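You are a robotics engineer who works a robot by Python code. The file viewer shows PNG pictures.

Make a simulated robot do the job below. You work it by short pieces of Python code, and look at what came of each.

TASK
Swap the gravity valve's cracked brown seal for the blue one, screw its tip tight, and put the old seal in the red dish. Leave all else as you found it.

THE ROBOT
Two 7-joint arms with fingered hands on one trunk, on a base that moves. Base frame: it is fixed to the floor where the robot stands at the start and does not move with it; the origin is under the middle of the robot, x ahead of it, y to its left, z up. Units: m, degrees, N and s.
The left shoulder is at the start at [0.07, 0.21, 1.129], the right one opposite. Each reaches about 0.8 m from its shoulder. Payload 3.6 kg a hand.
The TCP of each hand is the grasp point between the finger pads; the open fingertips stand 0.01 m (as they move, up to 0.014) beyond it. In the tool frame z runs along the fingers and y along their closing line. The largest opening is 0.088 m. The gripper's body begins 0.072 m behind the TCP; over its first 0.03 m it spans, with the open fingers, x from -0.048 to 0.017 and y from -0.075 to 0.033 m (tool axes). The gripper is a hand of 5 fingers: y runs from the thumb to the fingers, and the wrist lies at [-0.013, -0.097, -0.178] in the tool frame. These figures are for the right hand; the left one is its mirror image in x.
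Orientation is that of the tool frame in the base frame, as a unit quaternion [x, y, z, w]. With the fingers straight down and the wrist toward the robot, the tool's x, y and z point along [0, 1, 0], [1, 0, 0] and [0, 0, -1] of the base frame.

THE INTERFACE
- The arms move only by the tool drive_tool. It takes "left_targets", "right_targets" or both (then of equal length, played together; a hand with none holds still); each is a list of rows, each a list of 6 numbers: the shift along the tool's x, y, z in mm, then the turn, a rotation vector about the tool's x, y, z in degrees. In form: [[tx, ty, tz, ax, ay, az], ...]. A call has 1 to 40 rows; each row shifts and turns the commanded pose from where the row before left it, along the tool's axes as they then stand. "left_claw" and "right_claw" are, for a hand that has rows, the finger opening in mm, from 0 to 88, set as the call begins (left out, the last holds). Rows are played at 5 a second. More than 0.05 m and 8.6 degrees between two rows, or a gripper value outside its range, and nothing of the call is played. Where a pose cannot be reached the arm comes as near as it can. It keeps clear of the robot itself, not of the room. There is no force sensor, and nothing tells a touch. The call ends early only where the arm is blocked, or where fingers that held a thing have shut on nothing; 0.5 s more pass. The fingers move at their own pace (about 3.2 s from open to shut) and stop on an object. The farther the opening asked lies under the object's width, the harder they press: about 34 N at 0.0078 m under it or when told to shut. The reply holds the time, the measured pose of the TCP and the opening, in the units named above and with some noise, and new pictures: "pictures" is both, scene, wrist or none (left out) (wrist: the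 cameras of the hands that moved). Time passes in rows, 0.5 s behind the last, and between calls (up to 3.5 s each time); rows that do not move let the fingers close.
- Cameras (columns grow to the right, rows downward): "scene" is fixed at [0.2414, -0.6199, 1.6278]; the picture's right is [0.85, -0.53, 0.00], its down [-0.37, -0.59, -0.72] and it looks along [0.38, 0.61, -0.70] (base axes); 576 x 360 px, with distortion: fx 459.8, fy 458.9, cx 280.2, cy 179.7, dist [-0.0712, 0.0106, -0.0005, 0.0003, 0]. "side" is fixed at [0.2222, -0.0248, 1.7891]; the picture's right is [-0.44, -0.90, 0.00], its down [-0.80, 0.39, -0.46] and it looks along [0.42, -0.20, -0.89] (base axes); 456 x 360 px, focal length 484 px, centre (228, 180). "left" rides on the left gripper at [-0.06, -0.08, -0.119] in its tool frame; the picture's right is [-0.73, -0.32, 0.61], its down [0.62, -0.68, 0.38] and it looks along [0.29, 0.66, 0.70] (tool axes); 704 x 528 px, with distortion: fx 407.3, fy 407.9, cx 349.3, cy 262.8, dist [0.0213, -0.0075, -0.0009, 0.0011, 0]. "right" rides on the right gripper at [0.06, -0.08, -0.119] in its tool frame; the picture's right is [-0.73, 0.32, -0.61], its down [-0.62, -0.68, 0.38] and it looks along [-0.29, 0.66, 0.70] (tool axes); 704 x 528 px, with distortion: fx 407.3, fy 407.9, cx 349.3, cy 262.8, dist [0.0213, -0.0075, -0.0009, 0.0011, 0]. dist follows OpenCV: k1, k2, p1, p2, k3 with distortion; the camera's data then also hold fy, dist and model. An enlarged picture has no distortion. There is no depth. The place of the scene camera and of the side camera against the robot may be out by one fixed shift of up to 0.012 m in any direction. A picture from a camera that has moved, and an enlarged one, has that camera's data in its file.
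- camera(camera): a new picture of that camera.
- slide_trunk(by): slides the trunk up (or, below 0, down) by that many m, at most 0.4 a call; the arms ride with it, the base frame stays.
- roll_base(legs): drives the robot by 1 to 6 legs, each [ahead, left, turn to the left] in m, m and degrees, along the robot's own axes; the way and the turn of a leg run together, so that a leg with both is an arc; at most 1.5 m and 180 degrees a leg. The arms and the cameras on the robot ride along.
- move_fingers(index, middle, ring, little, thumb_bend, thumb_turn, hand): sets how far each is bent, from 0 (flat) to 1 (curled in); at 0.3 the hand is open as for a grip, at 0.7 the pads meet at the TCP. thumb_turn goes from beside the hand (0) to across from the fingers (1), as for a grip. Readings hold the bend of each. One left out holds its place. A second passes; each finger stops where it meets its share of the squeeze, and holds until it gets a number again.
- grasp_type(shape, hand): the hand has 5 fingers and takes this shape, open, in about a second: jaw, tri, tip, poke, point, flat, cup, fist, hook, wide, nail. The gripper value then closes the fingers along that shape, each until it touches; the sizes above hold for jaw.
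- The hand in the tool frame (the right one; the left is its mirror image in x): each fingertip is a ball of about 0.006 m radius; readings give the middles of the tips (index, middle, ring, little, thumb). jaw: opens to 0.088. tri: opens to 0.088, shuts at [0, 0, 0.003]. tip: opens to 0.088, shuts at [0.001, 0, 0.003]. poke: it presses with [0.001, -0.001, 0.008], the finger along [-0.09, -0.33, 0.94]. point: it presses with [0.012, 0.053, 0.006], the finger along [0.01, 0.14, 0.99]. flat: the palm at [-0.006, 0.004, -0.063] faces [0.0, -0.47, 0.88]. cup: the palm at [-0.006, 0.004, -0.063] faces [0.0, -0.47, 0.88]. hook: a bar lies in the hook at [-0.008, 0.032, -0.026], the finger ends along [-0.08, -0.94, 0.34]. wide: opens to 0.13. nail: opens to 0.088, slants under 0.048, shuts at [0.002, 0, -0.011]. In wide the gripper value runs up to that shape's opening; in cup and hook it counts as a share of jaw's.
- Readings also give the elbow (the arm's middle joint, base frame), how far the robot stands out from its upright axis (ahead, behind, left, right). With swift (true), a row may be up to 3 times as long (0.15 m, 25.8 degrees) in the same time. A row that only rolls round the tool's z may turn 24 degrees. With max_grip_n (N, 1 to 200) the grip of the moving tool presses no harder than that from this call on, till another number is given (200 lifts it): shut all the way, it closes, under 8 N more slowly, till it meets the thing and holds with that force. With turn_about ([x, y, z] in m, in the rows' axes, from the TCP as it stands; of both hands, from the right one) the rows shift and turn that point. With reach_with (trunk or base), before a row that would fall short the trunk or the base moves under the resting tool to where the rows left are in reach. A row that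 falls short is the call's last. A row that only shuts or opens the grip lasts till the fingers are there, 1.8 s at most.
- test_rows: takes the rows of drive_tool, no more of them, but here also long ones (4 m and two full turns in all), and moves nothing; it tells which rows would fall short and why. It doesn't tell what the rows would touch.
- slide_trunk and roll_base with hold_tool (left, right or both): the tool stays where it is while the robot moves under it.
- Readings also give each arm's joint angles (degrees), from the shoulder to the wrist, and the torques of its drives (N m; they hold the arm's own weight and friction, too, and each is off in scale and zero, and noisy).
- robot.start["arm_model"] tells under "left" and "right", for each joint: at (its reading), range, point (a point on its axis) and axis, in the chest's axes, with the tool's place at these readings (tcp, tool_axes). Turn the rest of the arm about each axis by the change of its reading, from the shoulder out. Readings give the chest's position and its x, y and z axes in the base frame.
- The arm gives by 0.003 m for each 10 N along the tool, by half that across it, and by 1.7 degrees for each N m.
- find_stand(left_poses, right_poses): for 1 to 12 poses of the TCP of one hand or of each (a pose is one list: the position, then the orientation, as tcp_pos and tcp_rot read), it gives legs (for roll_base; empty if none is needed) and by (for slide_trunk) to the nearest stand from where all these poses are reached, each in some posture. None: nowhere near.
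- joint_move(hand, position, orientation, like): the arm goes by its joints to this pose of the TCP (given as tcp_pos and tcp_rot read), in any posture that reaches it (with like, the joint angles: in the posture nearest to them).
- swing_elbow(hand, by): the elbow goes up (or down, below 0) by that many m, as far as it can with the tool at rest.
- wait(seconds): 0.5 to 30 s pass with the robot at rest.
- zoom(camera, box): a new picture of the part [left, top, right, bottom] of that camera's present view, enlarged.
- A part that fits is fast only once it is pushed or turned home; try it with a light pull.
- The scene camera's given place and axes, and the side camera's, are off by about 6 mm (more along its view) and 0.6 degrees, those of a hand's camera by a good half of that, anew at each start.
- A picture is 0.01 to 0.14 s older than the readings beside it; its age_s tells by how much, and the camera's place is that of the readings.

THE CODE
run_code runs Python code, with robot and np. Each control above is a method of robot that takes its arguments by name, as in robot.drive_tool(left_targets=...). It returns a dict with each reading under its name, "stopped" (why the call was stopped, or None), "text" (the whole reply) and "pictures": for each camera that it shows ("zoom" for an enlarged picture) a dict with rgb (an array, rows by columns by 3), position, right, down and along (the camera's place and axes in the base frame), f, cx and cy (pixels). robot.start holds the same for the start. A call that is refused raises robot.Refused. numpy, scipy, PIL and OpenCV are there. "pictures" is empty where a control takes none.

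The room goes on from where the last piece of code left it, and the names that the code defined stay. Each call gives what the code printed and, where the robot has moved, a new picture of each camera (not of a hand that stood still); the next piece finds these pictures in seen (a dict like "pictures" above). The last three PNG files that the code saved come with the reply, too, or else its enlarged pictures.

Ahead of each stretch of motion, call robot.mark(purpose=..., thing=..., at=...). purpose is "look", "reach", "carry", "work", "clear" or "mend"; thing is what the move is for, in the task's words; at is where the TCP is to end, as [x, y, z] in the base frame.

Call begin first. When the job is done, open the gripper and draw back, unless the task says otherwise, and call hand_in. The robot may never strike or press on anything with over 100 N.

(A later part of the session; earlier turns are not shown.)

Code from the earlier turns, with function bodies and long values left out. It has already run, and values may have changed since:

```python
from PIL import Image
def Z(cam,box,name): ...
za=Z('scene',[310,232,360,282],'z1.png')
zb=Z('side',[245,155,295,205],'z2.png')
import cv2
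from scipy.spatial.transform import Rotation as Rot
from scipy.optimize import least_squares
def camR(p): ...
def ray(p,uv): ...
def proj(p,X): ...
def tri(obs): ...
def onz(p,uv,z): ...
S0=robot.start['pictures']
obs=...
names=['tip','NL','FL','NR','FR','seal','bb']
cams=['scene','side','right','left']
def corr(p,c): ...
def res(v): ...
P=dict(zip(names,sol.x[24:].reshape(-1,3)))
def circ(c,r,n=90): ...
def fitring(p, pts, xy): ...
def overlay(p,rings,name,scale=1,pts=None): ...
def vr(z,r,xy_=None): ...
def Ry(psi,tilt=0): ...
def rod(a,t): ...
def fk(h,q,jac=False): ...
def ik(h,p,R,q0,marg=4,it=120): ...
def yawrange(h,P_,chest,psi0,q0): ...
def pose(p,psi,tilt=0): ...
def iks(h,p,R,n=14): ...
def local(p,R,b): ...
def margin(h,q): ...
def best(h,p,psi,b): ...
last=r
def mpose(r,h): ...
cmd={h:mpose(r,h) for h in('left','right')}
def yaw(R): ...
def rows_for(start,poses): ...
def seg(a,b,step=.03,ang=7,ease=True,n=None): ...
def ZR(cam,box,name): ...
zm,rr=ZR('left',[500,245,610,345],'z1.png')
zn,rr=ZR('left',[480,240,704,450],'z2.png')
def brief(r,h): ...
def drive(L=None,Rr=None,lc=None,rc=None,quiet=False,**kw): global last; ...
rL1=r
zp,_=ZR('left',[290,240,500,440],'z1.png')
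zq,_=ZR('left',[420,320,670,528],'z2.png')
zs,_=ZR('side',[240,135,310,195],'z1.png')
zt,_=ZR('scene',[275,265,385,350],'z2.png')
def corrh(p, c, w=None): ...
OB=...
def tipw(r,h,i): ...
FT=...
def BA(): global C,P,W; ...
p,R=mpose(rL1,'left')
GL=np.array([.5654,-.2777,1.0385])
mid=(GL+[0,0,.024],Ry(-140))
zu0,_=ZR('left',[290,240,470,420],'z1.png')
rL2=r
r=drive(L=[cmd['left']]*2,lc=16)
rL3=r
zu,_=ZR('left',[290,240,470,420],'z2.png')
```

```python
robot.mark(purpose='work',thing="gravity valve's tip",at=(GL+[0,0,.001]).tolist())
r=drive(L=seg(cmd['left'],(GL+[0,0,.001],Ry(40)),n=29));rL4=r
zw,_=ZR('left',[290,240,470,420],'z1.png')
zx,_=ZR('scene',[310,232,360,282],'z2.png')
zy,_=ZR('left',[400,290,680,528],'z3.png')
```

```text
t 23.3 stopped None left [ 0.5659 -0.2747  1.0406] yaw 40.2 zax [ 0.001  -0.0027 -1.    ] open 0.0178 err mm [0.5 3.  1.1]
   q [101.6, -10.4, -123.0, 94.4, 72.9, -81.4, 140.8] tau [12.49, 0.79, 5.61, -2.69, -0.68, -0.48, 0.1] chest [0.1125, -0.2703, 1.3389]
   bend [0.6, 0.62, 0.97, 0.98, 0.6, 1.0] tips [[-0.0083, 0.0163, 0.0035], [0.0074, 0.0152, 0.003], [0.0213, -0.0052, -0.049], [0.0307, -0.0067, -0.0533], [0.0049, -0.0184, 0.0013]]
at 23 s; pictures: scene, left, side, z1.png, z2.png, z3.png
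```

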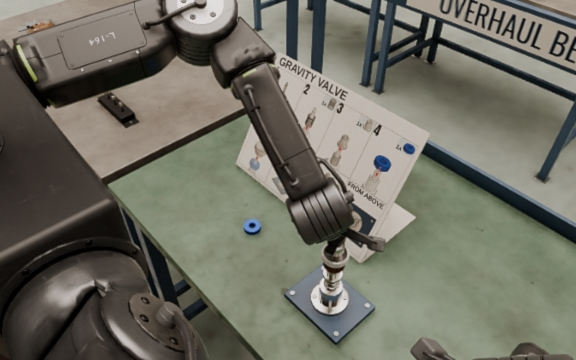

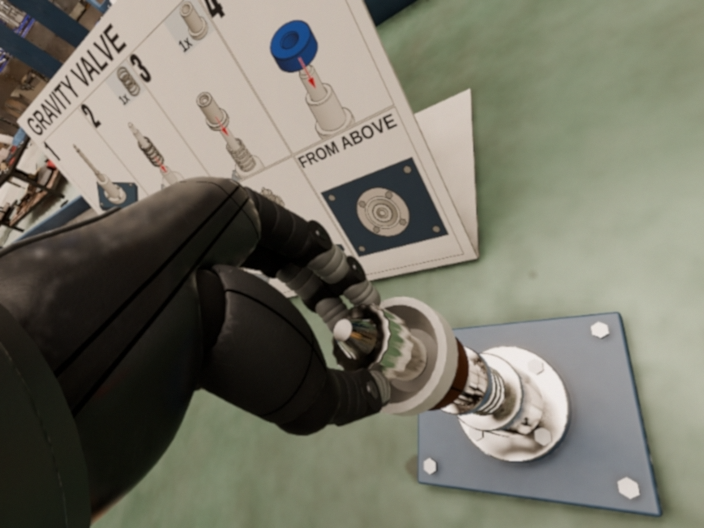

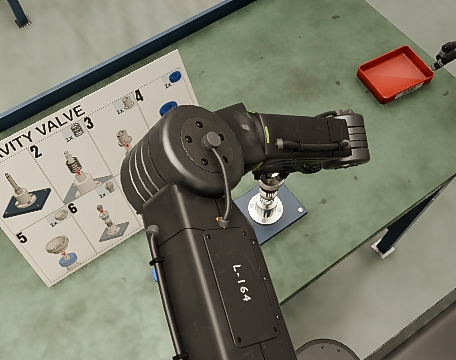

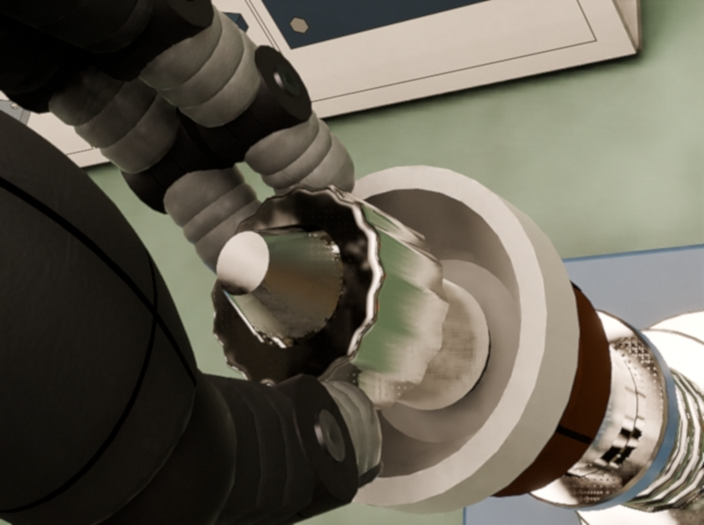

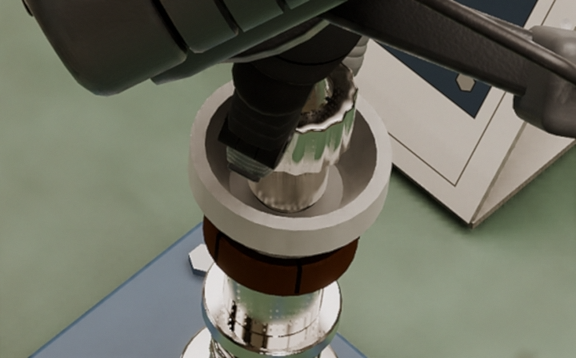

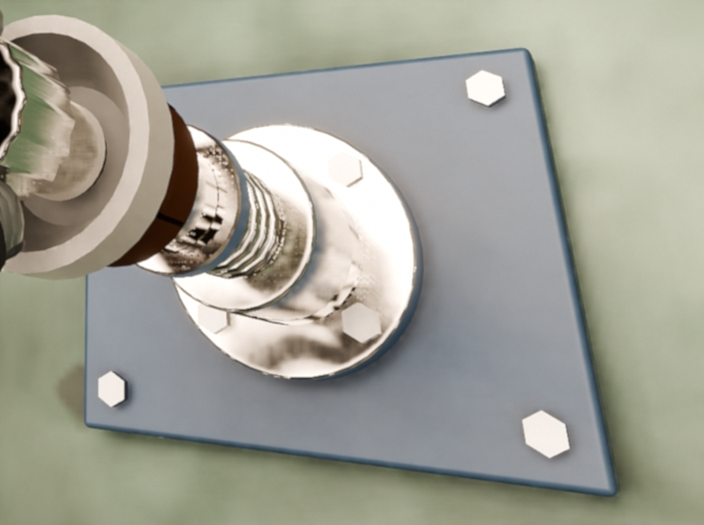

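```python
def side_by(ims,box,s,name):
    o=[cv2.resize(i[box[1]:box[3],box[0]:box[2]],None,fx=s,fy=s,interpolation=cv2.INTER_CUBIC) for i in ims]
    Image.fromarray(np.hstack(o)).save(name)
d=np.clip(128+(zx['rgb'].astype(int)-za['rgb'].astype(int))*1.5,0,255).astype(np.uint8)
side_by([za['rgb'],zx['rgb'],d],(240,60,380,230),4,'z1.png')
def rel(p,h,r):
    # camera in tool axes, mount error applied
    q=corrh(p,C[h]);P_,R=mpose(r,h);s=-1 if h=='left' else 1
    # nominal mount from the picture and its readings
    q['position']=R.T@(q['position']-P_)
    for k in('right','down','along'):q[k]=R.T@q[k]
    return q
for z_,r_ in((zp,rL1),(zu0,rL2),(zu,rL3),(zw,rL4)):
    q=rel(z_,'left',r_);print(q['position'],q['along'],q['right'])
print(rL4['text'])
```

```text
[-0.06   -0.0803 -0.1221] [0.2886 0.6547 0.6986] [-0.7275 -0.3244  0.6046]
[-0.0588 -0.0792 -0.1207] [0.2888 0.656  0.6973] [-0.727  -0.3237  0.6056]
[-0.0577 -0.0793 -0.1221] [0.2881 0.6559 0.6977] [-0.7269 -0.3245  0.6052]
[-0.0565 -0.0822 -0.1211] [0.2896 0.6525 0.7002] [-0.7257 -0.3273  0.6053]
time: 23.3
left_tcp_pos: [0.5659, -0.2747, 1.0406]
left_tcp_rot: [0.421, 0.907, -0.001, 0.001]
left_opening: 0.0178
left_shape: tri
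left_bend: [0.6, 0.62, 0.97, 0.98, 0.6, 1.0]
left_fingertips: [[-0.0083, 0.0163, 0.0035], [0.0074, 0.0152, 0.003], [0.0213, -0.0052, -0.049], [0.0307, -0.0067, -0.0533], [0.0049, -0.0184, 0.0013]]
left_joint angles: [101.6, -10.4, -123.0, 94.4, 72.9, -81.4, 140.8]
left_joint torques: [12.49, 0.79, 5.61, -2.69, -0.68, -0.48, 0.1]
left_elbow: [0.4497, -0.0866, 1.3825]
right_tcp_pos: [0.5275, -0.6016, 1.1483]
right_tcp_rot: [0.655, 0.756, 0.0, -0.002]
right_opening: 0.0876
right_shape: jaw
right_bend: [0.3, 0.3, 0.3, 0.3, 0.3, 0.97]
right_fingertips: [[0.0057, 0.0488, 0.0027], [-0.0096, 0.0494, 0.0032], [-0.0225, 0.05, -0.0001], [-0.0348, 0.0481, -0.0173], [-0.0004, -0.0499, 0.0008]]
right_joint angles: [36.4, 116.3, -52.3, 136.7, 68.0, -35.5, 45.2]
right_joint torques: [2.03, 8.32, 5.0, -0.61, -0.13, 0.41, 0.01]
right_elbow: [0.1944, -0.756, 1.4427]
left joints allow a turn about the tool's z of: [200.0, -30.0]
trunk travel left (down, up): [-0.874, 0.066]
robot x, y, heading: [0.1066, -0.2653, 8.2]
stands out: [0.491, 0.267, 0.27, 0.57]
chest position: [0.1125, -0.2703, 1.3389]
chest axes: [[0.9897, 0.143, -0.0018], [-0.143, 0.9897, 0.0017], [0.0021, -0.0015, 1.0]]
at 23 s; pictures: z1.png
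```

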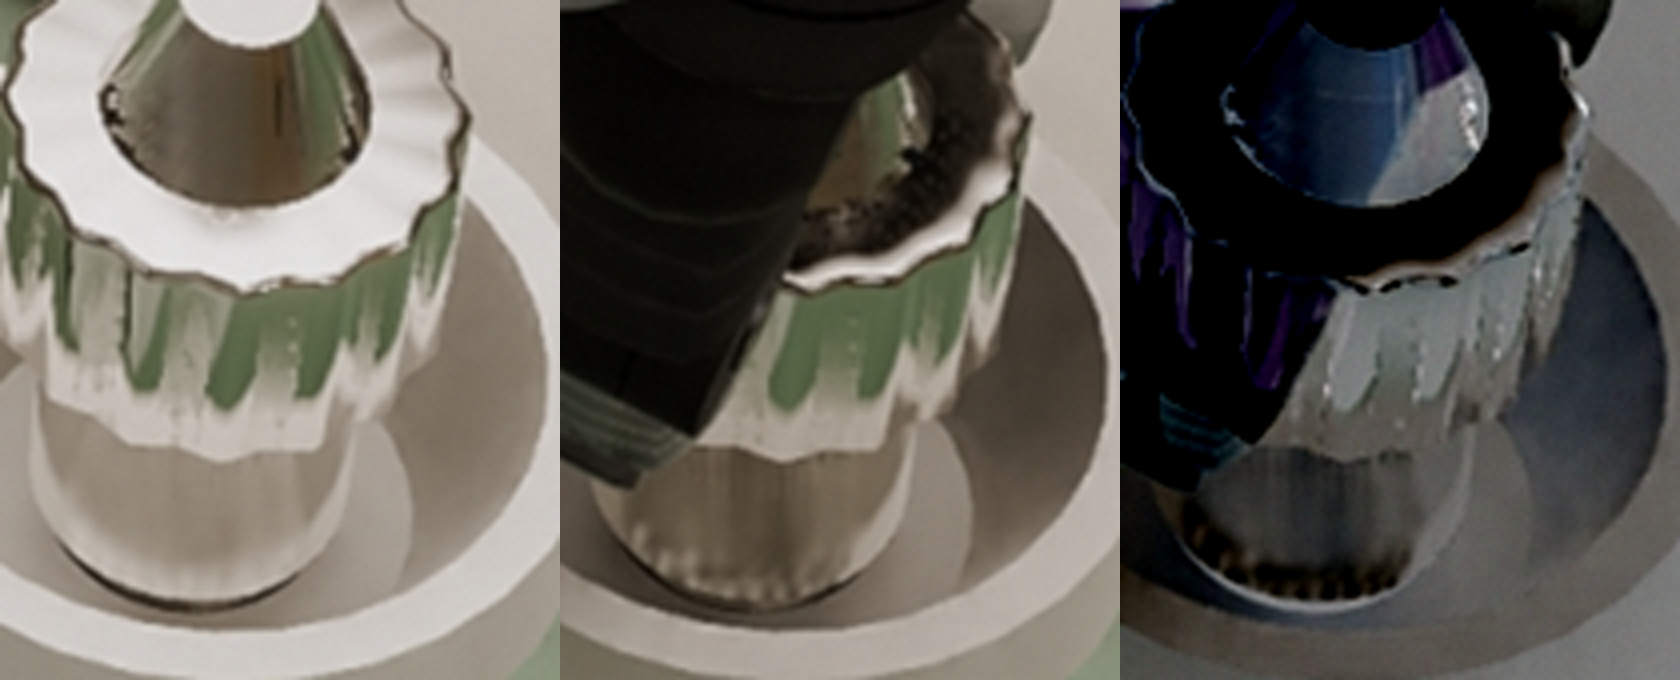

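```python
for z_ in(zp,zu0,zu,zw):print(z_['position'],z_['along'],z_['right'])
# nominal mount from start picture
MR={h:mpose(robot.start,h)[1].T@camR(S0[h]).T for h in('left','right')}
MR['left']=Rot.from_matrix([mpose(r_,'left')[1].T@camR(z_).T for z_,r_ in((zp,rL1),(zu0,rL2),(zu,rL3),(zw,rL4),(S0['left'],robot.start))]).mean().as_matrix()
MP={'left':np.array([-.06,-.08,-.119]),'right':np.array([.06,-.08,-.119])}
print(MR)
def toolfromcam(p,h):
    R=camR(p).T@MR[h].T;return np.array(p['position'])-R@MP[h],R
for z_ in(zp,zu0,zu,zw):
    p,R=toolfromcam(z_,'left');print(p,yaw(R),R[:,2])
OB+=[('tip','left','left3',zu0,(222.5,259)),('tip','left','left4',zw,(243,262.5)),('FR','left','left4',zy,(485.5,87.5)),('NR','left','left4',zy,(546.5,433.5)),('NL','left','left4',zy,(112,388.5)),('bb','left','left4',zw,(299,25))]
BA()
for z_,vw in((zu0,'left3'),(zw,'left4')):
    p,R=toolfromcam(z_,'left');print(P['tip']-p-W[vw][:3],R.T@(P['tip']-p-W[vw][:3]))
```

```text
[ 0.583  -0.1773  1.1966] [-0.3161 -0.6439 -0.6967] [-0.2245  0.7643 -0.6046]
[ 0.5863 -0.1791  1.1584] [-0.317  -0.6449 -0.6954] [-0.2247  0.7634 -0.6056]
[ 0.5864 -0.1786  1.1588] [-0.3174 -0.6443 -0.6958] [-0.2241  0.7639 -0.6052]
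[ 0.5407 -0.3714  1.16  ] [ 0.3151  0.6427 -0.6983] [ 0.2222 -0.7653 -0.6042]
{'left': array([[-0.7271,  0.6231,  0.2883],
       [-0.3219, -0.6804,  0.6584],
       [ 0.6064,  0.3859,  0.6953]]), 'right': array([[-0.7248, -0.6241, -0.2919],
       [ 0.3209, -0.6806,  0.6587],
       [-0.6098,  0.3838,  0.6935]])}
[ 0.5607 -0.2745  1.0774] -139.72697829164522 [-0.0002  0.0024 -1.    ]
[ 0.5639 -0.2765  1.0394] -139.7555799999523 [-0.0011  0.0008 -1.    ]
[ 0.5639 -0.2759  1.0397] -139.7946147455432 [-0.001   0.0013 -1.    ]
[ 0.5628 -0.2744  1.0406] 40.20899365032553 [-0.0022 -0.0036 -1.0001]
cost 6661.054979638841
scene [ 35.1  62.1 -17.3] [ 5.76 -2.87 -0.35]
side [-5.2  0.  36.4] [ 0.55  0.62 -0.17]
right [-4.4 19.   1.4] [4.4  0.86 1.12]
left [-5.8  5.6  2.3] [1.93 1.36 1.79]
left0 [ 4.6 -3.3  2. ] [-0.57 -1.08  1.07]
left1 [-0.9 -1.3  3.2] [ 0.77 -0.07  1.52]
left2 [-1.   1.4  2.1] [-0.52  0.27  0.58]
left3 [-2.2 -0.8  1.3] [ 0.01 -0.03 -0.01]
left4 [ 4.   3.7 -4.2] [-1.53  0.9  -4.17]
right0 [-7.  -4.8 -6. ] [ 0.49 -1.34  0.54]
{'tip': array([ 0.563 , -0.2753,  1.06  ]), 'NL': array([ 0.5144, -0.2268,  0.8993]), 'FL': array([ 0.5931, -0.214 ,  0.9002]), 'NR': array([ 0.5283, -0.3344,  0.9001]), 'FR': array([ 0.6078, -0.323 ,  0.9002]), 'seal': array([ 0.5196, -0.0447,  0.9269]), 'bb': array([ 0.6563, -0.213 ,  0.9501])}
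ft res [ 0.3  3.6  0.8  3.6 -3.8 -1.7  2.7  0.9]
sd tip [0.0004 0.0005 0.0008]
[0.0014 0.0019 0.0193] [-0.0006 -0.0023 -0.0193]
[-0.0037 -0.0047  0.0236] [-0.0012 -0.006  -0.0236]
at 23 s; pictures: none, as the robot has not moved
```

```python
OB=OB[:-1]
BA()
for z_,vw in((zu0,'left3'),(zw,'left4')):
    p,R=toolfromcam(z_,'left');print(P['tip']-p-W[vw][:3],R.T@(P['tip']-p-W[vw][:3]))
```

```text
cost 23.5749676098362
scene [  1.2  -2.6 -15.7] [ 0.61 -0.17  0.18]
side [ 0.3 -6.8  3.8] [-0.11 -0.   -0.16]
right [-1.2 -0.7 -0.3] [ 0.13  0.04 -0.09]
left [-2.1  0.  -1.1] [-0.25  0.19  0.17]
left0 [ 0.7 -1.7  0.2] [-0.05  0.02  0.01]
left1 [ 0.2 -0.7 -0.5] [ 0.01  0.02 -0.02]
left2 [-0.9  0.8 -0.4] [ 0.02 -0.04 -0.01]
left3 [-1.   0.3 -0. ] [-0.   -0.    0.01]
left4 [1.4 0.1 0.6] [ 0.01  0.02 -0.03]
right0 [-0.1  0.7 -0.2] [-0.02 -0.03  0.03]
{'tip': array([ 0.5637, -0.276 ,  1.0545]), 'NL': array([ 0.5118, -0.2267,  0.8765]), 'FL': array([ 0.596 , -0.212 ,  0.8766]), 'NR': array([ 0.5315, -0.34  ,  0.8766]), 'FR': array([ 0.6156, -0.3255,  0.8766]), 'seal': array([ 0.5326, -0.0335,  0.8718]), 'bb': array([ 0.6858, -0.2135,  0.8974])}
ft res [-0.4  1.9  0.1  0.8 -0.9 -1.5  1.5 -0.6]
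sd tip [0.0004 0.0005 0.0008]
[0.0008 0.0002 0.0152] [ 0.0003 -0.0007 -0.0152]
[-0.0005 -0.0017  0.0133] [-0.001  -0.0016 -0.0133]
at 23 s; pictures: none, as the robot has not moved
```

```python
GL=GL+[.0003,-.0004,0]
robot.mark(purpose='mend',thing="gravity valve's tip",at=GL.tolist())
a=(GL,Ry(40))
r=drive(L=[cmd['left']]*2+[a]+seg(a,(GL,Ry(-139.9)),n=13),lc=42)
r=drive(L=[cmd['left']]*3,lc=0,max_grip_n=60)
z1_,_=ZR('left',[290,240,470,420],'z1.png')
robot.mark(purpose='work',thing="gravity valve's tip",at=GL.tolist())
r=drive(L=seg(cmd['left'],(GL+[0,0,.0002],Ry(-85)),n=10))
z2_,_=ZR('left',[290,240,470,420],'z2.png')
z3_,_=ZR('scene',[310,232,360,282],'z3.png')
side_by([za['rgb'],z3_['rgb']],(180,30,400,300),3,'z3.png')
```

```text
t 28.4 stopped None left [ 0.5649 -0.2767  1.0392] yaw -139.6 zax [-0.0045 -0.0001 -1.    ] open 0.0414 err mm [-0.8  1.4  0.7]
   q [82.6, 3.6, -102.1, 63.6, 127.0, -76.7, -96.5] tau [14.77, -1.06, 5.31, -0.5, 0.27, -0.15, 0.03] chest [0.1112, -0.2705, 1.3386]
   bend [0.51, 0.51, 0.95, 0.96, 0.51, 1.0] tips [[-0.008, 0.0271, 0.0033], [0.0076, 0.0269, 0.0043], [0.0211, -0.0064, -0.0463], [0.0309, -0.0074, -0.0523], [-0.0002, -0.0283, 0.0027]]
t 30.6 stopped None left [ 0.566  -0.2766  1.0381] yaw -139.6 zax [-0.0054  0.0025 -1.    ] open 0.015 err mm [ 0.3  1.5 -0.4]
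   q [82.5, 3.4, -102.1, 63.2, 127.0, -76.8, -96.6] tau [14.06, -0.31, 5.37, 0.11, 0.29, -0.12, 0.01] chest [0.1116, -0.2705, 1.3386]
   bend [0.63, 0.61, 1.0, 1.0, 0.6, 1.0] tips [[-0.01, 0.0129, 0.0025], [0.0076, 0.0158, 0.0036], [0.0205, -0.0061, -0.0527], [0.0313, -0.0062, -0.0564], [-0.0003, -0.0144, 0.002]]
t 33.2 stopped None left [ 0.566  -0.2774  1.0379] yaw -85.0 zax [-0.0017 -0.0061 -1.    ] open 0.0134 err mm [ 0.3  0.7 -0.8]
   q [93.7, 16.4, -116.7, 93.2, 114.2, -30.0, -33.5] tau [13.09, -0.58, 6.21, 0.55, 0.38, 0.14, 0.3] chest [0.1128, -0.27, 1.3363]
   bend [0.63, 0.63, 1.0, 1.0, 0.61, 1.0] tips [[-0.0092, 0.0146, 0.0032], [0.009, 0.0131, 0.0034], [0.021, -0.0042, -0.0548], [0.0315, -0.0056, -0.0586], [0.0097, -0.0134, 0.0012]]
at 33 s; pictures: scene, left, side, z1.png, z2.png, z3.png
```

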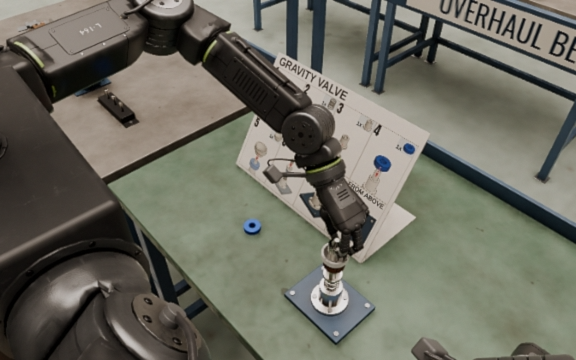

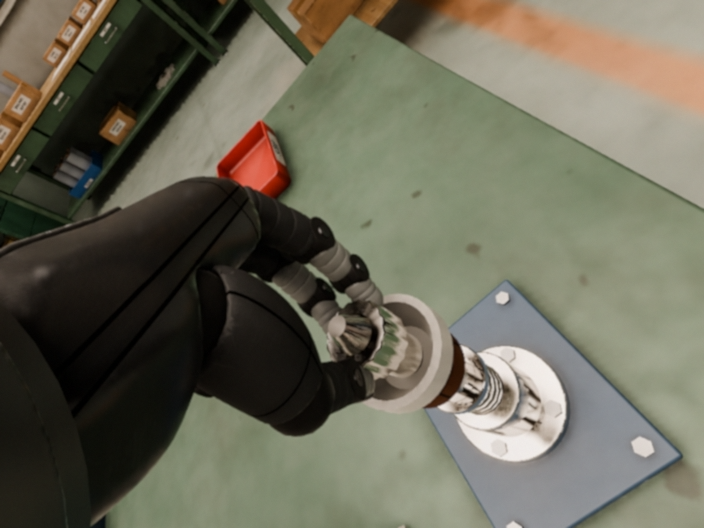

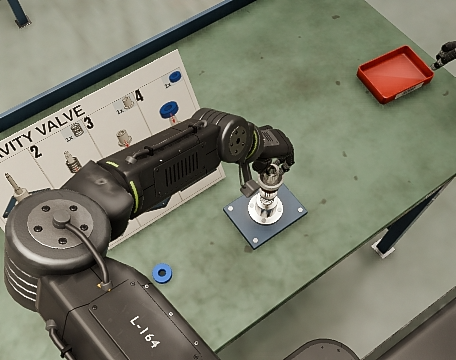

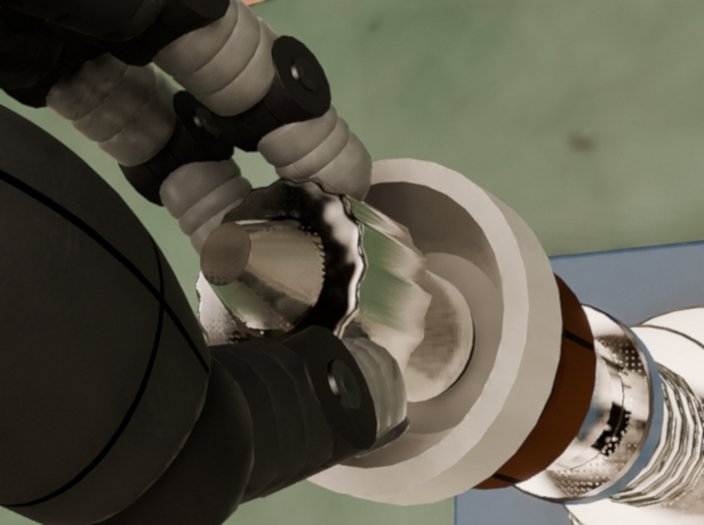

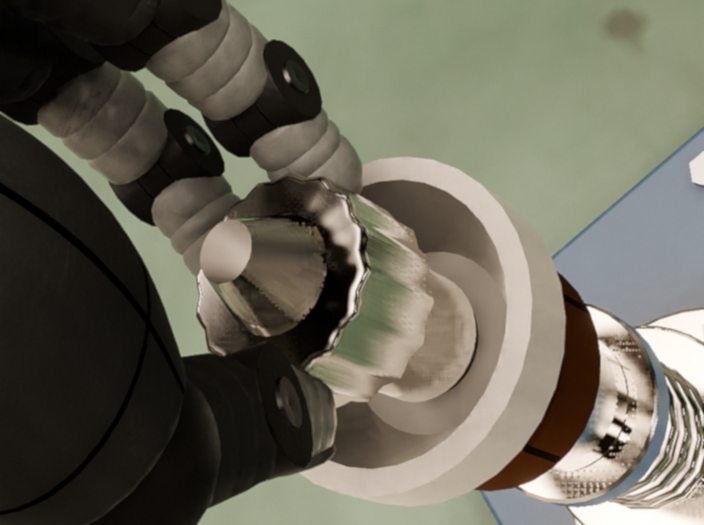

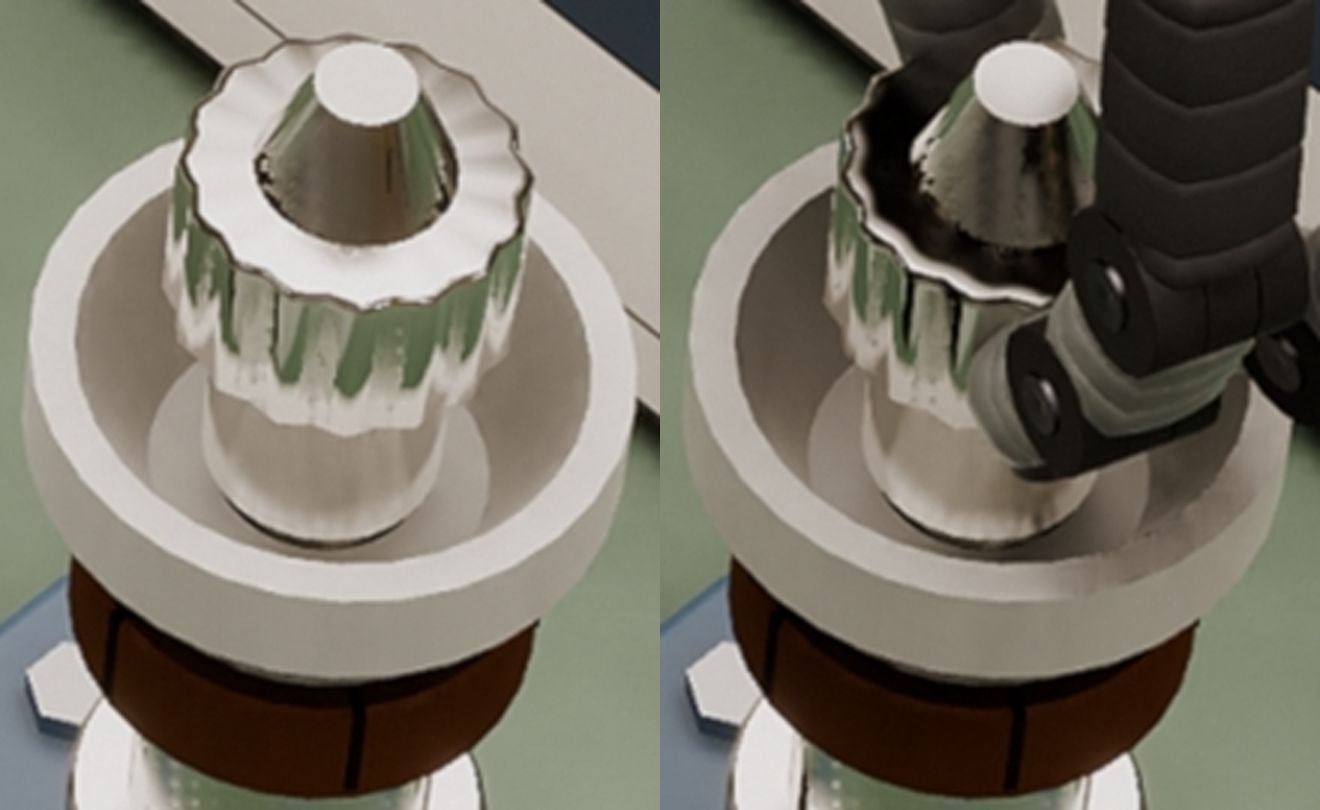

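```python
def wristM(h,q,tau):
    p,R,J,pt=fk(h,np.array(q),True);A=J[3:,4:].T@R
    return np.linalg.solve(A,np.array(tau[4:]))
data=[('start',[142.2, 21.1, -100.2, 110.9, 101.7, -80.8, 87.7],[8.54, 0.43, 4.61, -3.81, -0.5, 0.04, 0.02]),
('a',[125.5, 13.5, -117.7, 127.7, 70.8, -69.2, 118.1],[9.8, 1.13, 4.84, -2.23, -0.44, -0.15, 0.03]),
('hover',rL1['left_joint angles'],rL1['left_joint torques']),('down',rL2['left_joint angles'],rL2['left_joint torques']),
('shut',rL3['left_joint angles'],rL3['left_joint torques']),('turn1',rL4['left_joint angles'],rL4['left_joint torques']),
('open',[82.6, 3.6, -102.1, 63.6, 127.0, -76.7, -96.5],[14.77, -1.06, 5.31, -0.5, 0.27, -0.15, 0.03]),
('shut2',[82.5, 3.4, -102.1, 63.2, 127.0, -76.8, -96.6],[14.06, -0.31, 5.37, 0.11, 0.29, -0.12, 0.01]),
('now',last['left_joint angles'],last['left_joint torques'])]
for n,q,t in data:
    M=wristM('left',q,t);Fx=M[1]/.181;print(n,M,'Fx %.1f Tz %.2f'%(Fx,M[2]+.097*Fx))
print(last['text'])
z4_,_=ZR('side',[240,145,305,205],'z1.png')
z5_,_=ZR('scene',[300,190,390,280],'z2.png')
```

```text
start [-0.5109 -0.0276 -0.0042] Fx -0.2 Tz -0.02
a [-0.4959 -0.0937  0.033 ] Fx -0.5 Tz -0.02
hover [-0.368   0.0104 -0.0579] Fx 0.1 Tz -0.05
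down [-0.3102 -0.0134 -0.0775] Fx -0.1 Tz -0.08
shut [-0.5233  0.1027 -0.1149] Fx 0.6 Tz -0.06
turn1 [-0.8162 -0.2528  0.0653] Fx -1.4 Tz -0.07
open [-0.2856 -0.1126  0.0473] Fx -0.6 Tz -0.01
shut2 [-0.3074 -0.0741  0.0433] Fx -0.4 Tz 0.00
now [-0.2494 -0.2789 -0.1655] Fx -1.5 Tz -0.31
time: 33.2
left_tcp_pos: [0.566, -0.2774, 1.0379]
left_tcp_rot: [0.999, 0.044, -0.001, 0.003]
left_opening: 0.0134
left_shape: tri
left_bend: [0.63, 0.63, 1.0, 1.0, 0.61, 1.0]
left_fingertips: [[-0.0092, 0.0146, 0.0032], [0.009, 0.0131, 0.0034], [0.021, -0.0042, -0.0548], [0.0315, -0.0056, -0.0586], [0.0097, -0.0134, 0.0012]]
left_joint angles: [93.7, 16.4, -116.7, 93.2, 114.2, -30.0, -33.5]
left_joint torques: [13.09, -0.58, 6.21, 0.55, 0.38, 0.14, 0.3]
left_elbow: [0.4375, 0.0564, 1.3408]
right_tcp_pos: [0.5277, -0.6029, 1.1474]
right_tcp_rot: [0.655, 0.756, 0.0, -0.002]
right_opening: 0.0876
right_shape: jaw
right_bend: [0.3, 0.3, 0.3, 0.3, 0.3, 0.97]
right_fingertips: [[0.0057, 0.0488, 0.0027], [-0.0096, 0.0494, 0.0032], [-0.0225, 0.05, -0.0001], [-0.0348, 0.0481, -0.0173], [-0.0004, -0.0499, 0.0008]]
right_joint angles: [36.4, 116.9, -52.1, 136.8, 68.9, -35.4, 44.6]
right_joint torques: [2.42, 8.7, 4.88, -0.52, -0.17, 0.41, 0.05]
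right_elbow: [0.1931, -0.7544, 1.4436]
left joints allow a turn about the tool's z of: [70.0, -20.0]
trunk travel left (down, up): [-0.874, 0.066]
robot x, y, heading: [0.1067, -0.2654, 8.2]
stands out: [0.521, 0.267, 0.34, 0.568]
chest position: [0.1128, -0.27, 1.3363]
chest axes: [[0.9897, 0.1428, -0.0031], [-0.1428, 0.9897, 0.0018], [0.0033, -0.0013, 1.0]]
at 33 s; pictures: z1.png, z2.png
```

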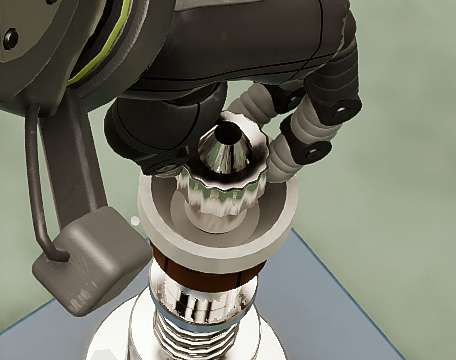

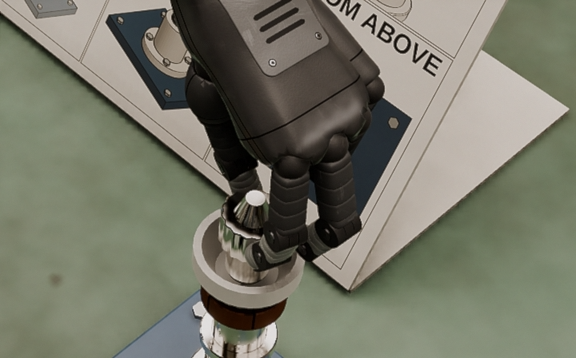

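```python
def wr(r,h='left'):
    M=wristM(h,r[h+'_joint angles'],r[h+'_joint torques']);Fx=M[1]/.181;print('   M',M,'Fx %.1f Tz %.2f'%(Fx,M[2]+.097*Fx))
robot.mark(purpose='work',thing="gravity valve's tip",at=GL.tolist())
r=robot.move_fingers(hand='left',index=.75,middle=.75,thumb_bend=.75,thumb_turn=.86);last=r;brief(r,'left');wr(r)
z2b,_=ZR('left',[290,240,470,420],'z1.png')
z3b,_=ZR('scene',[310,232,360,282],'z2.png')
side_by([za['rgb'],z3b['rgb']],(180,30,400,300),3,'z2.png')
```

```text
t 34.6 stopped None left [ 0.5652 -0.284   1.0398] yaw -84.7 zax [ 0.0023 -0.0059 -1.    ] open 0.008 err mm [-0.5 -5.9  1.1]
   q [93.9, 16.1, -116.9, 93.4, 113.8, -29.3, -32.7] tau [14.22, 6.05, 2.57, -1.95, -0.55, -2.09, -0.13] chest [0.1119, -0.2743, 1.3362]
   bend [0.68, 0.68, 1.0, 1.0, 0.71, 0.84] tips [[-0.0041, 0.0106, 0.0016], [0.0077, 0.0102, 0.0018], [0.021, -0.0042, -0.0548], [0.0315, -0.0056, -0.0586], [-0.0231, -0.0028, 0.0002]]
   M [ 2.2407 -0.2241  0.3316] Fx -1.2 Tz 0.21
at 35 s; pictures: scene, left, side, z1.png, z2.png
```

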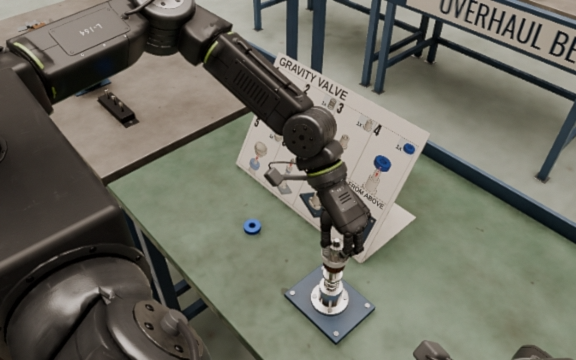

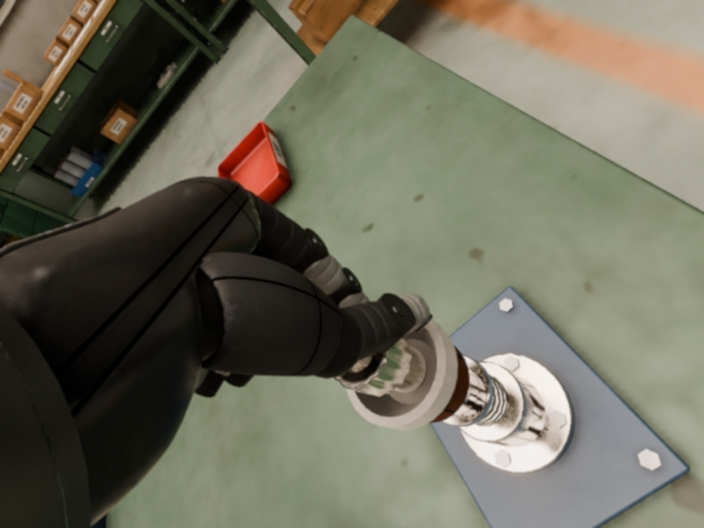

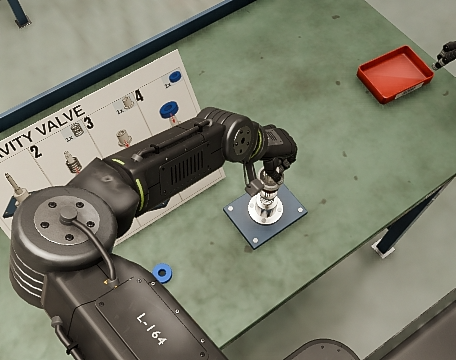

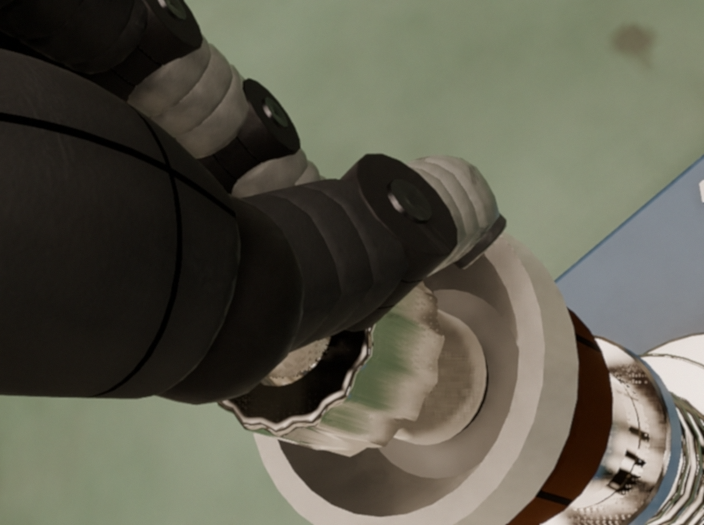

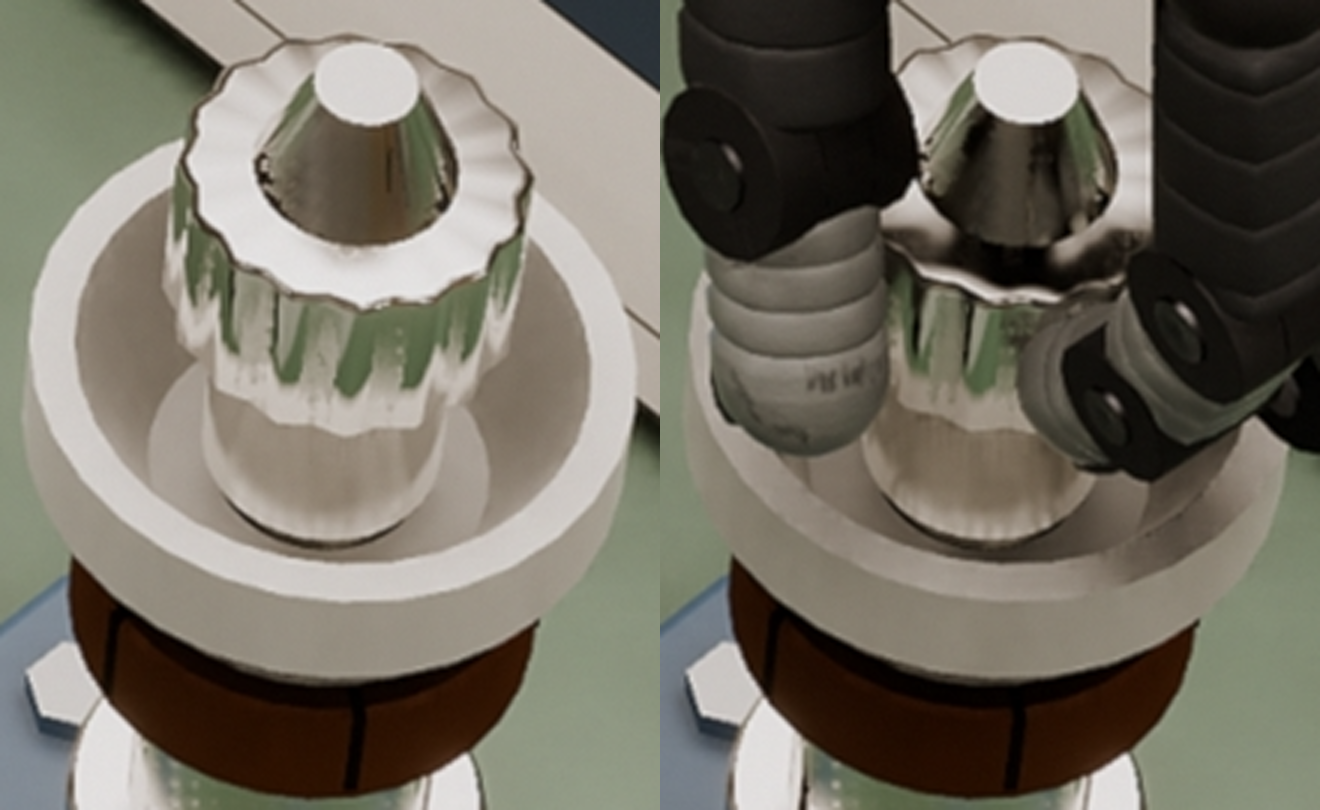

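```python
AX=GL.copy()
def about(psi,c,dz=0,cy=0):
    R=Ry(psi);return (AX+[0,0,dz]-R@np.array([c,cy,0]),R)
def arc(p0,p1,c,dz0=0,dz1=0,step=8.2,cy=0):
    n=int(np.ceil(abs(p1-p0)/step))+2
    w=np.ones(n);w[0]=w[-1]=.33
    if n>3:w[1]=w[-2]=.7
    t=np.cumsum(w)/w.sum()
    return [about(p0+(p1-p0)*s,c,dz0+(dz1-dz0)*s,cy) for s in t]
c=.008
robot.mark(purpose='mend',thing="gravity valve's tip",at=about(-135,c,-.001)[0].tolist())
r=robot.grasp_type(shape='jaw',hand='left');brief(r,'left');wr(r)
r=drive(L=seg(cmd['left'],about(-135,c,-.001),ang=8.3),lc=40,max_grip_n=200);wr(r)
r=drive(L=[cmd['left']]*3,lc=0);wr(r)
z2b,_=ZR('left',[270,230,470,430],'z1.png')
z3b,_=ZR('scene',[300,215,370,285],'z2.png')
z4b,_=ZR('side',[240,145,305,205],'z3.png')
```

```text
t 35.5 stopped None left [ 0.5649 -0.2736  1.0387] yaw -84.7 zax [ 0.0022 -0.0039 -1.    ] open 0.082 err mm [-0.8  4.5  0. ]
   q [94.1, 16.2, -117.1, 93.3, 113.9, -29.7, -32.7] tau [13.65, -0.26, 6.07, -0.8, 0.04, 0.37, 0.09] chest [0.111, -0.2667, 1.336]
   bend [0.34, 0.33, 0.35, 0.46, 0.32, 0.96] tips [[-0.0053, 0.0435, 0.0035], [0.0092, 0.0467, 0.0043], [0.0243, 0.0442, 0.0019], [0.036, 0.0348, -0.0094], [-0.0027, -0.0461, 0.0026]]
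   M [-0.2697  0.1573 -0.2312] Fx 0.9 Tz -0.15
t 37.8 stopped None left [ 0.5589 -0.2708  1.0385] yaw -134.6 zax [-0.0034 -0.0029 -1.    ] open 0.0392 err mm [-1.1  1.6  1. ]
   q [82.1, 7.4, -101.6, 69.1, 125.8, -72.3, -91.1] tau [13.93, -1.24, 5.89, -0.21, 0.38, -0.05, 0.0] chest [0.1114, -0.2696, 1.3385]
   bend [0.52, 0.52, 0.51, 0.52, 0.53, 1.0] tips [[-0.0049, 0.0253, 0.0041], [0.0091, 0.0261, 0.0026], [0.0231, 0.0279, 0.0001], [0.0352, 0.0275, -0.0101], [0.0007, -0.0267, 0.0021]]
   M [-0.3998 -0.0338  0.0255] Fx -0.2 Tz 0.01
t 40.2 stopped None left [ 0.5536 -0.2728  1.0377] yaw -135.0 zax [-0.0045 -0.0003 -1.    ] open 0.0046 err mm [-6.4 -0.4  0.2]
   q [82.0, 7.2, -101.7, 69.2, 125.8, -72.4, -91.2] tau [17.72, 2.78, 6.65, -4.09, -1.1, 0.93, -0.13] chest [0.1082, -0.2706, 1.338]
   bend [0.67, 0.64, 0.69, 0.71, 0.71, 0.99] tips [[-0.005, 0.0074, 0.0039], [0.0105, 0.0126, 0.0027], [0.0232, 0.0079, -0.0005], [0.0356, 0.0041, -0.009], [-0.0062, 0.0042, -0.0028]]
   M [ 1.1321  0.8021 -0.4417] Fx 4.4 Tz -0.01
at 40 s; pictures: scene, left, side, z1.png, z2.png, z3.png
```

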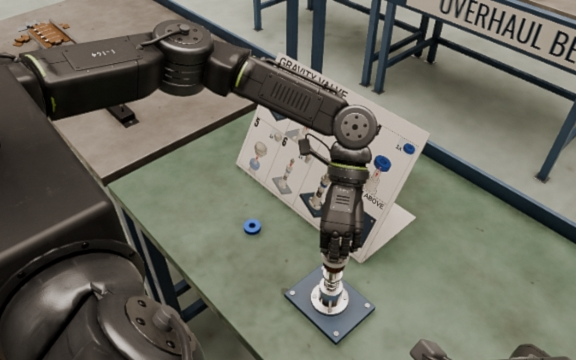

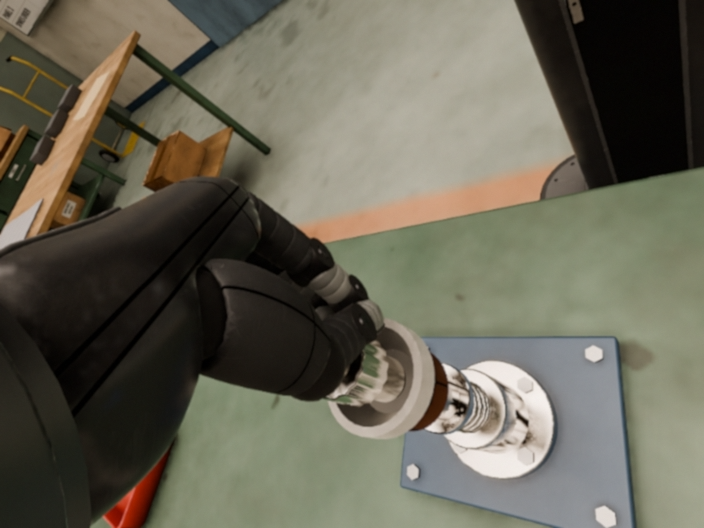

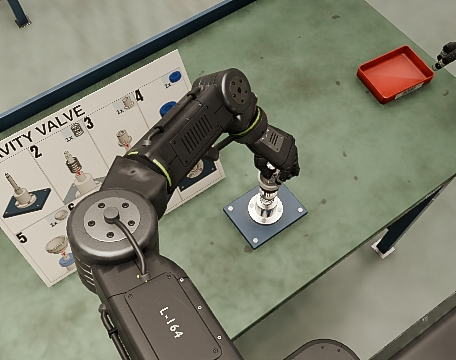

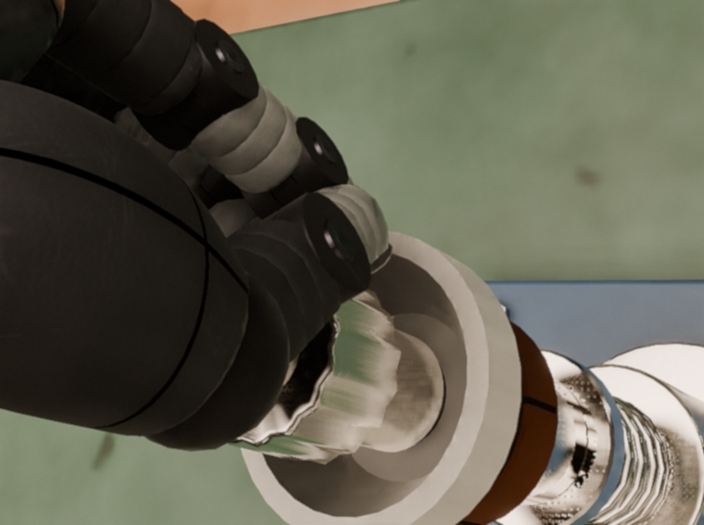

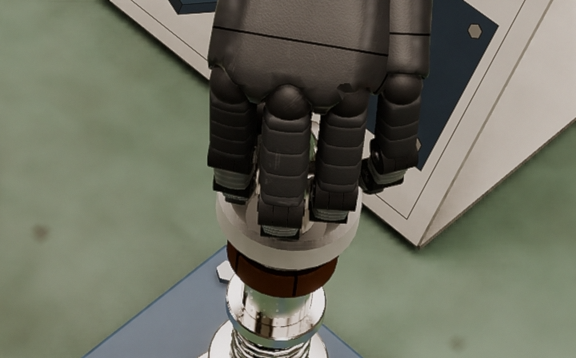

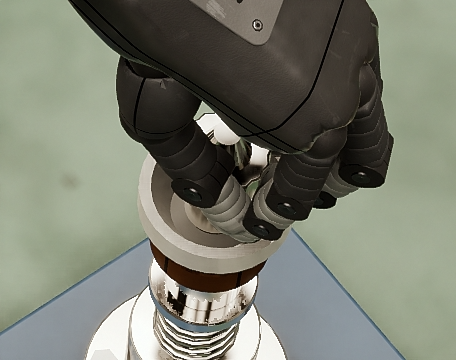

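```python
c=.0005
robot.mark(purpose='mend',thing="gravity valve's tip",at=about(-135,c,-.001)[0].tolist())
r=robot.grasp_type(shape='tri',hand='left');brief(r,'left');wr(r)
r=drive(L=seg(cmd['left'],about(-135,c,-.001),n=4),lc=36);wr(r)
z2b,_=ZR('left',[290,240,470,420],'z1.png')
z3b,_=ZR('scene',[310,232,360,282],'z2.png')
side_by([za['rgb'],z3b['rgb']],(180,30,400,300),3,'z2.png')
z4b,_=ZR('side',[245,155,295,205],'z3.png')
side_by([zb['rgb'],z4b['rgb']],(130,40,340,270),3,'z3.png')
```

```text
t 41.1 stopped None left [ 0.5604 -0.2689  1.0366] yaw -134.7 zax [-0.0067 -0.0059 -1.    ] open 0.0811 err mm [ 0.4  3.5 -0.9]
   q [82.1, 7.3, -101.6, 68.8, 125.8, -72.5, -91.3] tau [14.48, -1.65, 5.39, 0.2, 0.32, 0.02, 0.04] chest [0.1133, -0.2693, 1.3391]
   bend [0.32, 0.34, 0.92, 0.94, 0.32, 0.97] tips [[-0.0075, 0.0485, 0.0029], [0.008, 0.0448, 0.005], [0.0211, -0.0064, -0.0418], [0.0291, -0.0079, -0.049], [-0.0006, -0.0451, 0.0034]]
   M [-0.3224 -0.0022 -0.0484] Fx -0.0 Tz -0.05
t 42.7 stopped None left [ 0.5641 -0.2771  1.0379] yaw -134.8 zax [-0.0018  0.0008 -1.    ] open 0.0343 err mm [-1.2  0.6  0.4]
   q [81.9, 5.6, -101.3, 66.4, 125.7, -73.2, -91.7] tau [14.2, -0.77, 5.54, 0.21, 0.38, -0.02, 0.01] chest [0.1108, -0.2703, 1.3376]
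   bend [0.56, 0.56, 0.96, 0.96, 0.55, 1.0] tips [[-0.0067, 0.0205, 0.003], [0.0074, 0.0221, 0.003], [0.0205, -0.0062, -0.047], [0.0299, -0.0069, -0.0512], [-0.0002, -0.0225, 0.0021]]
   M [-0.3943 -0.0126 -0.003 ] Fx -0.1 Tz -0.01
at 43 s; pictures: scene, left, side, z1.png, z2.png, z3.png
```

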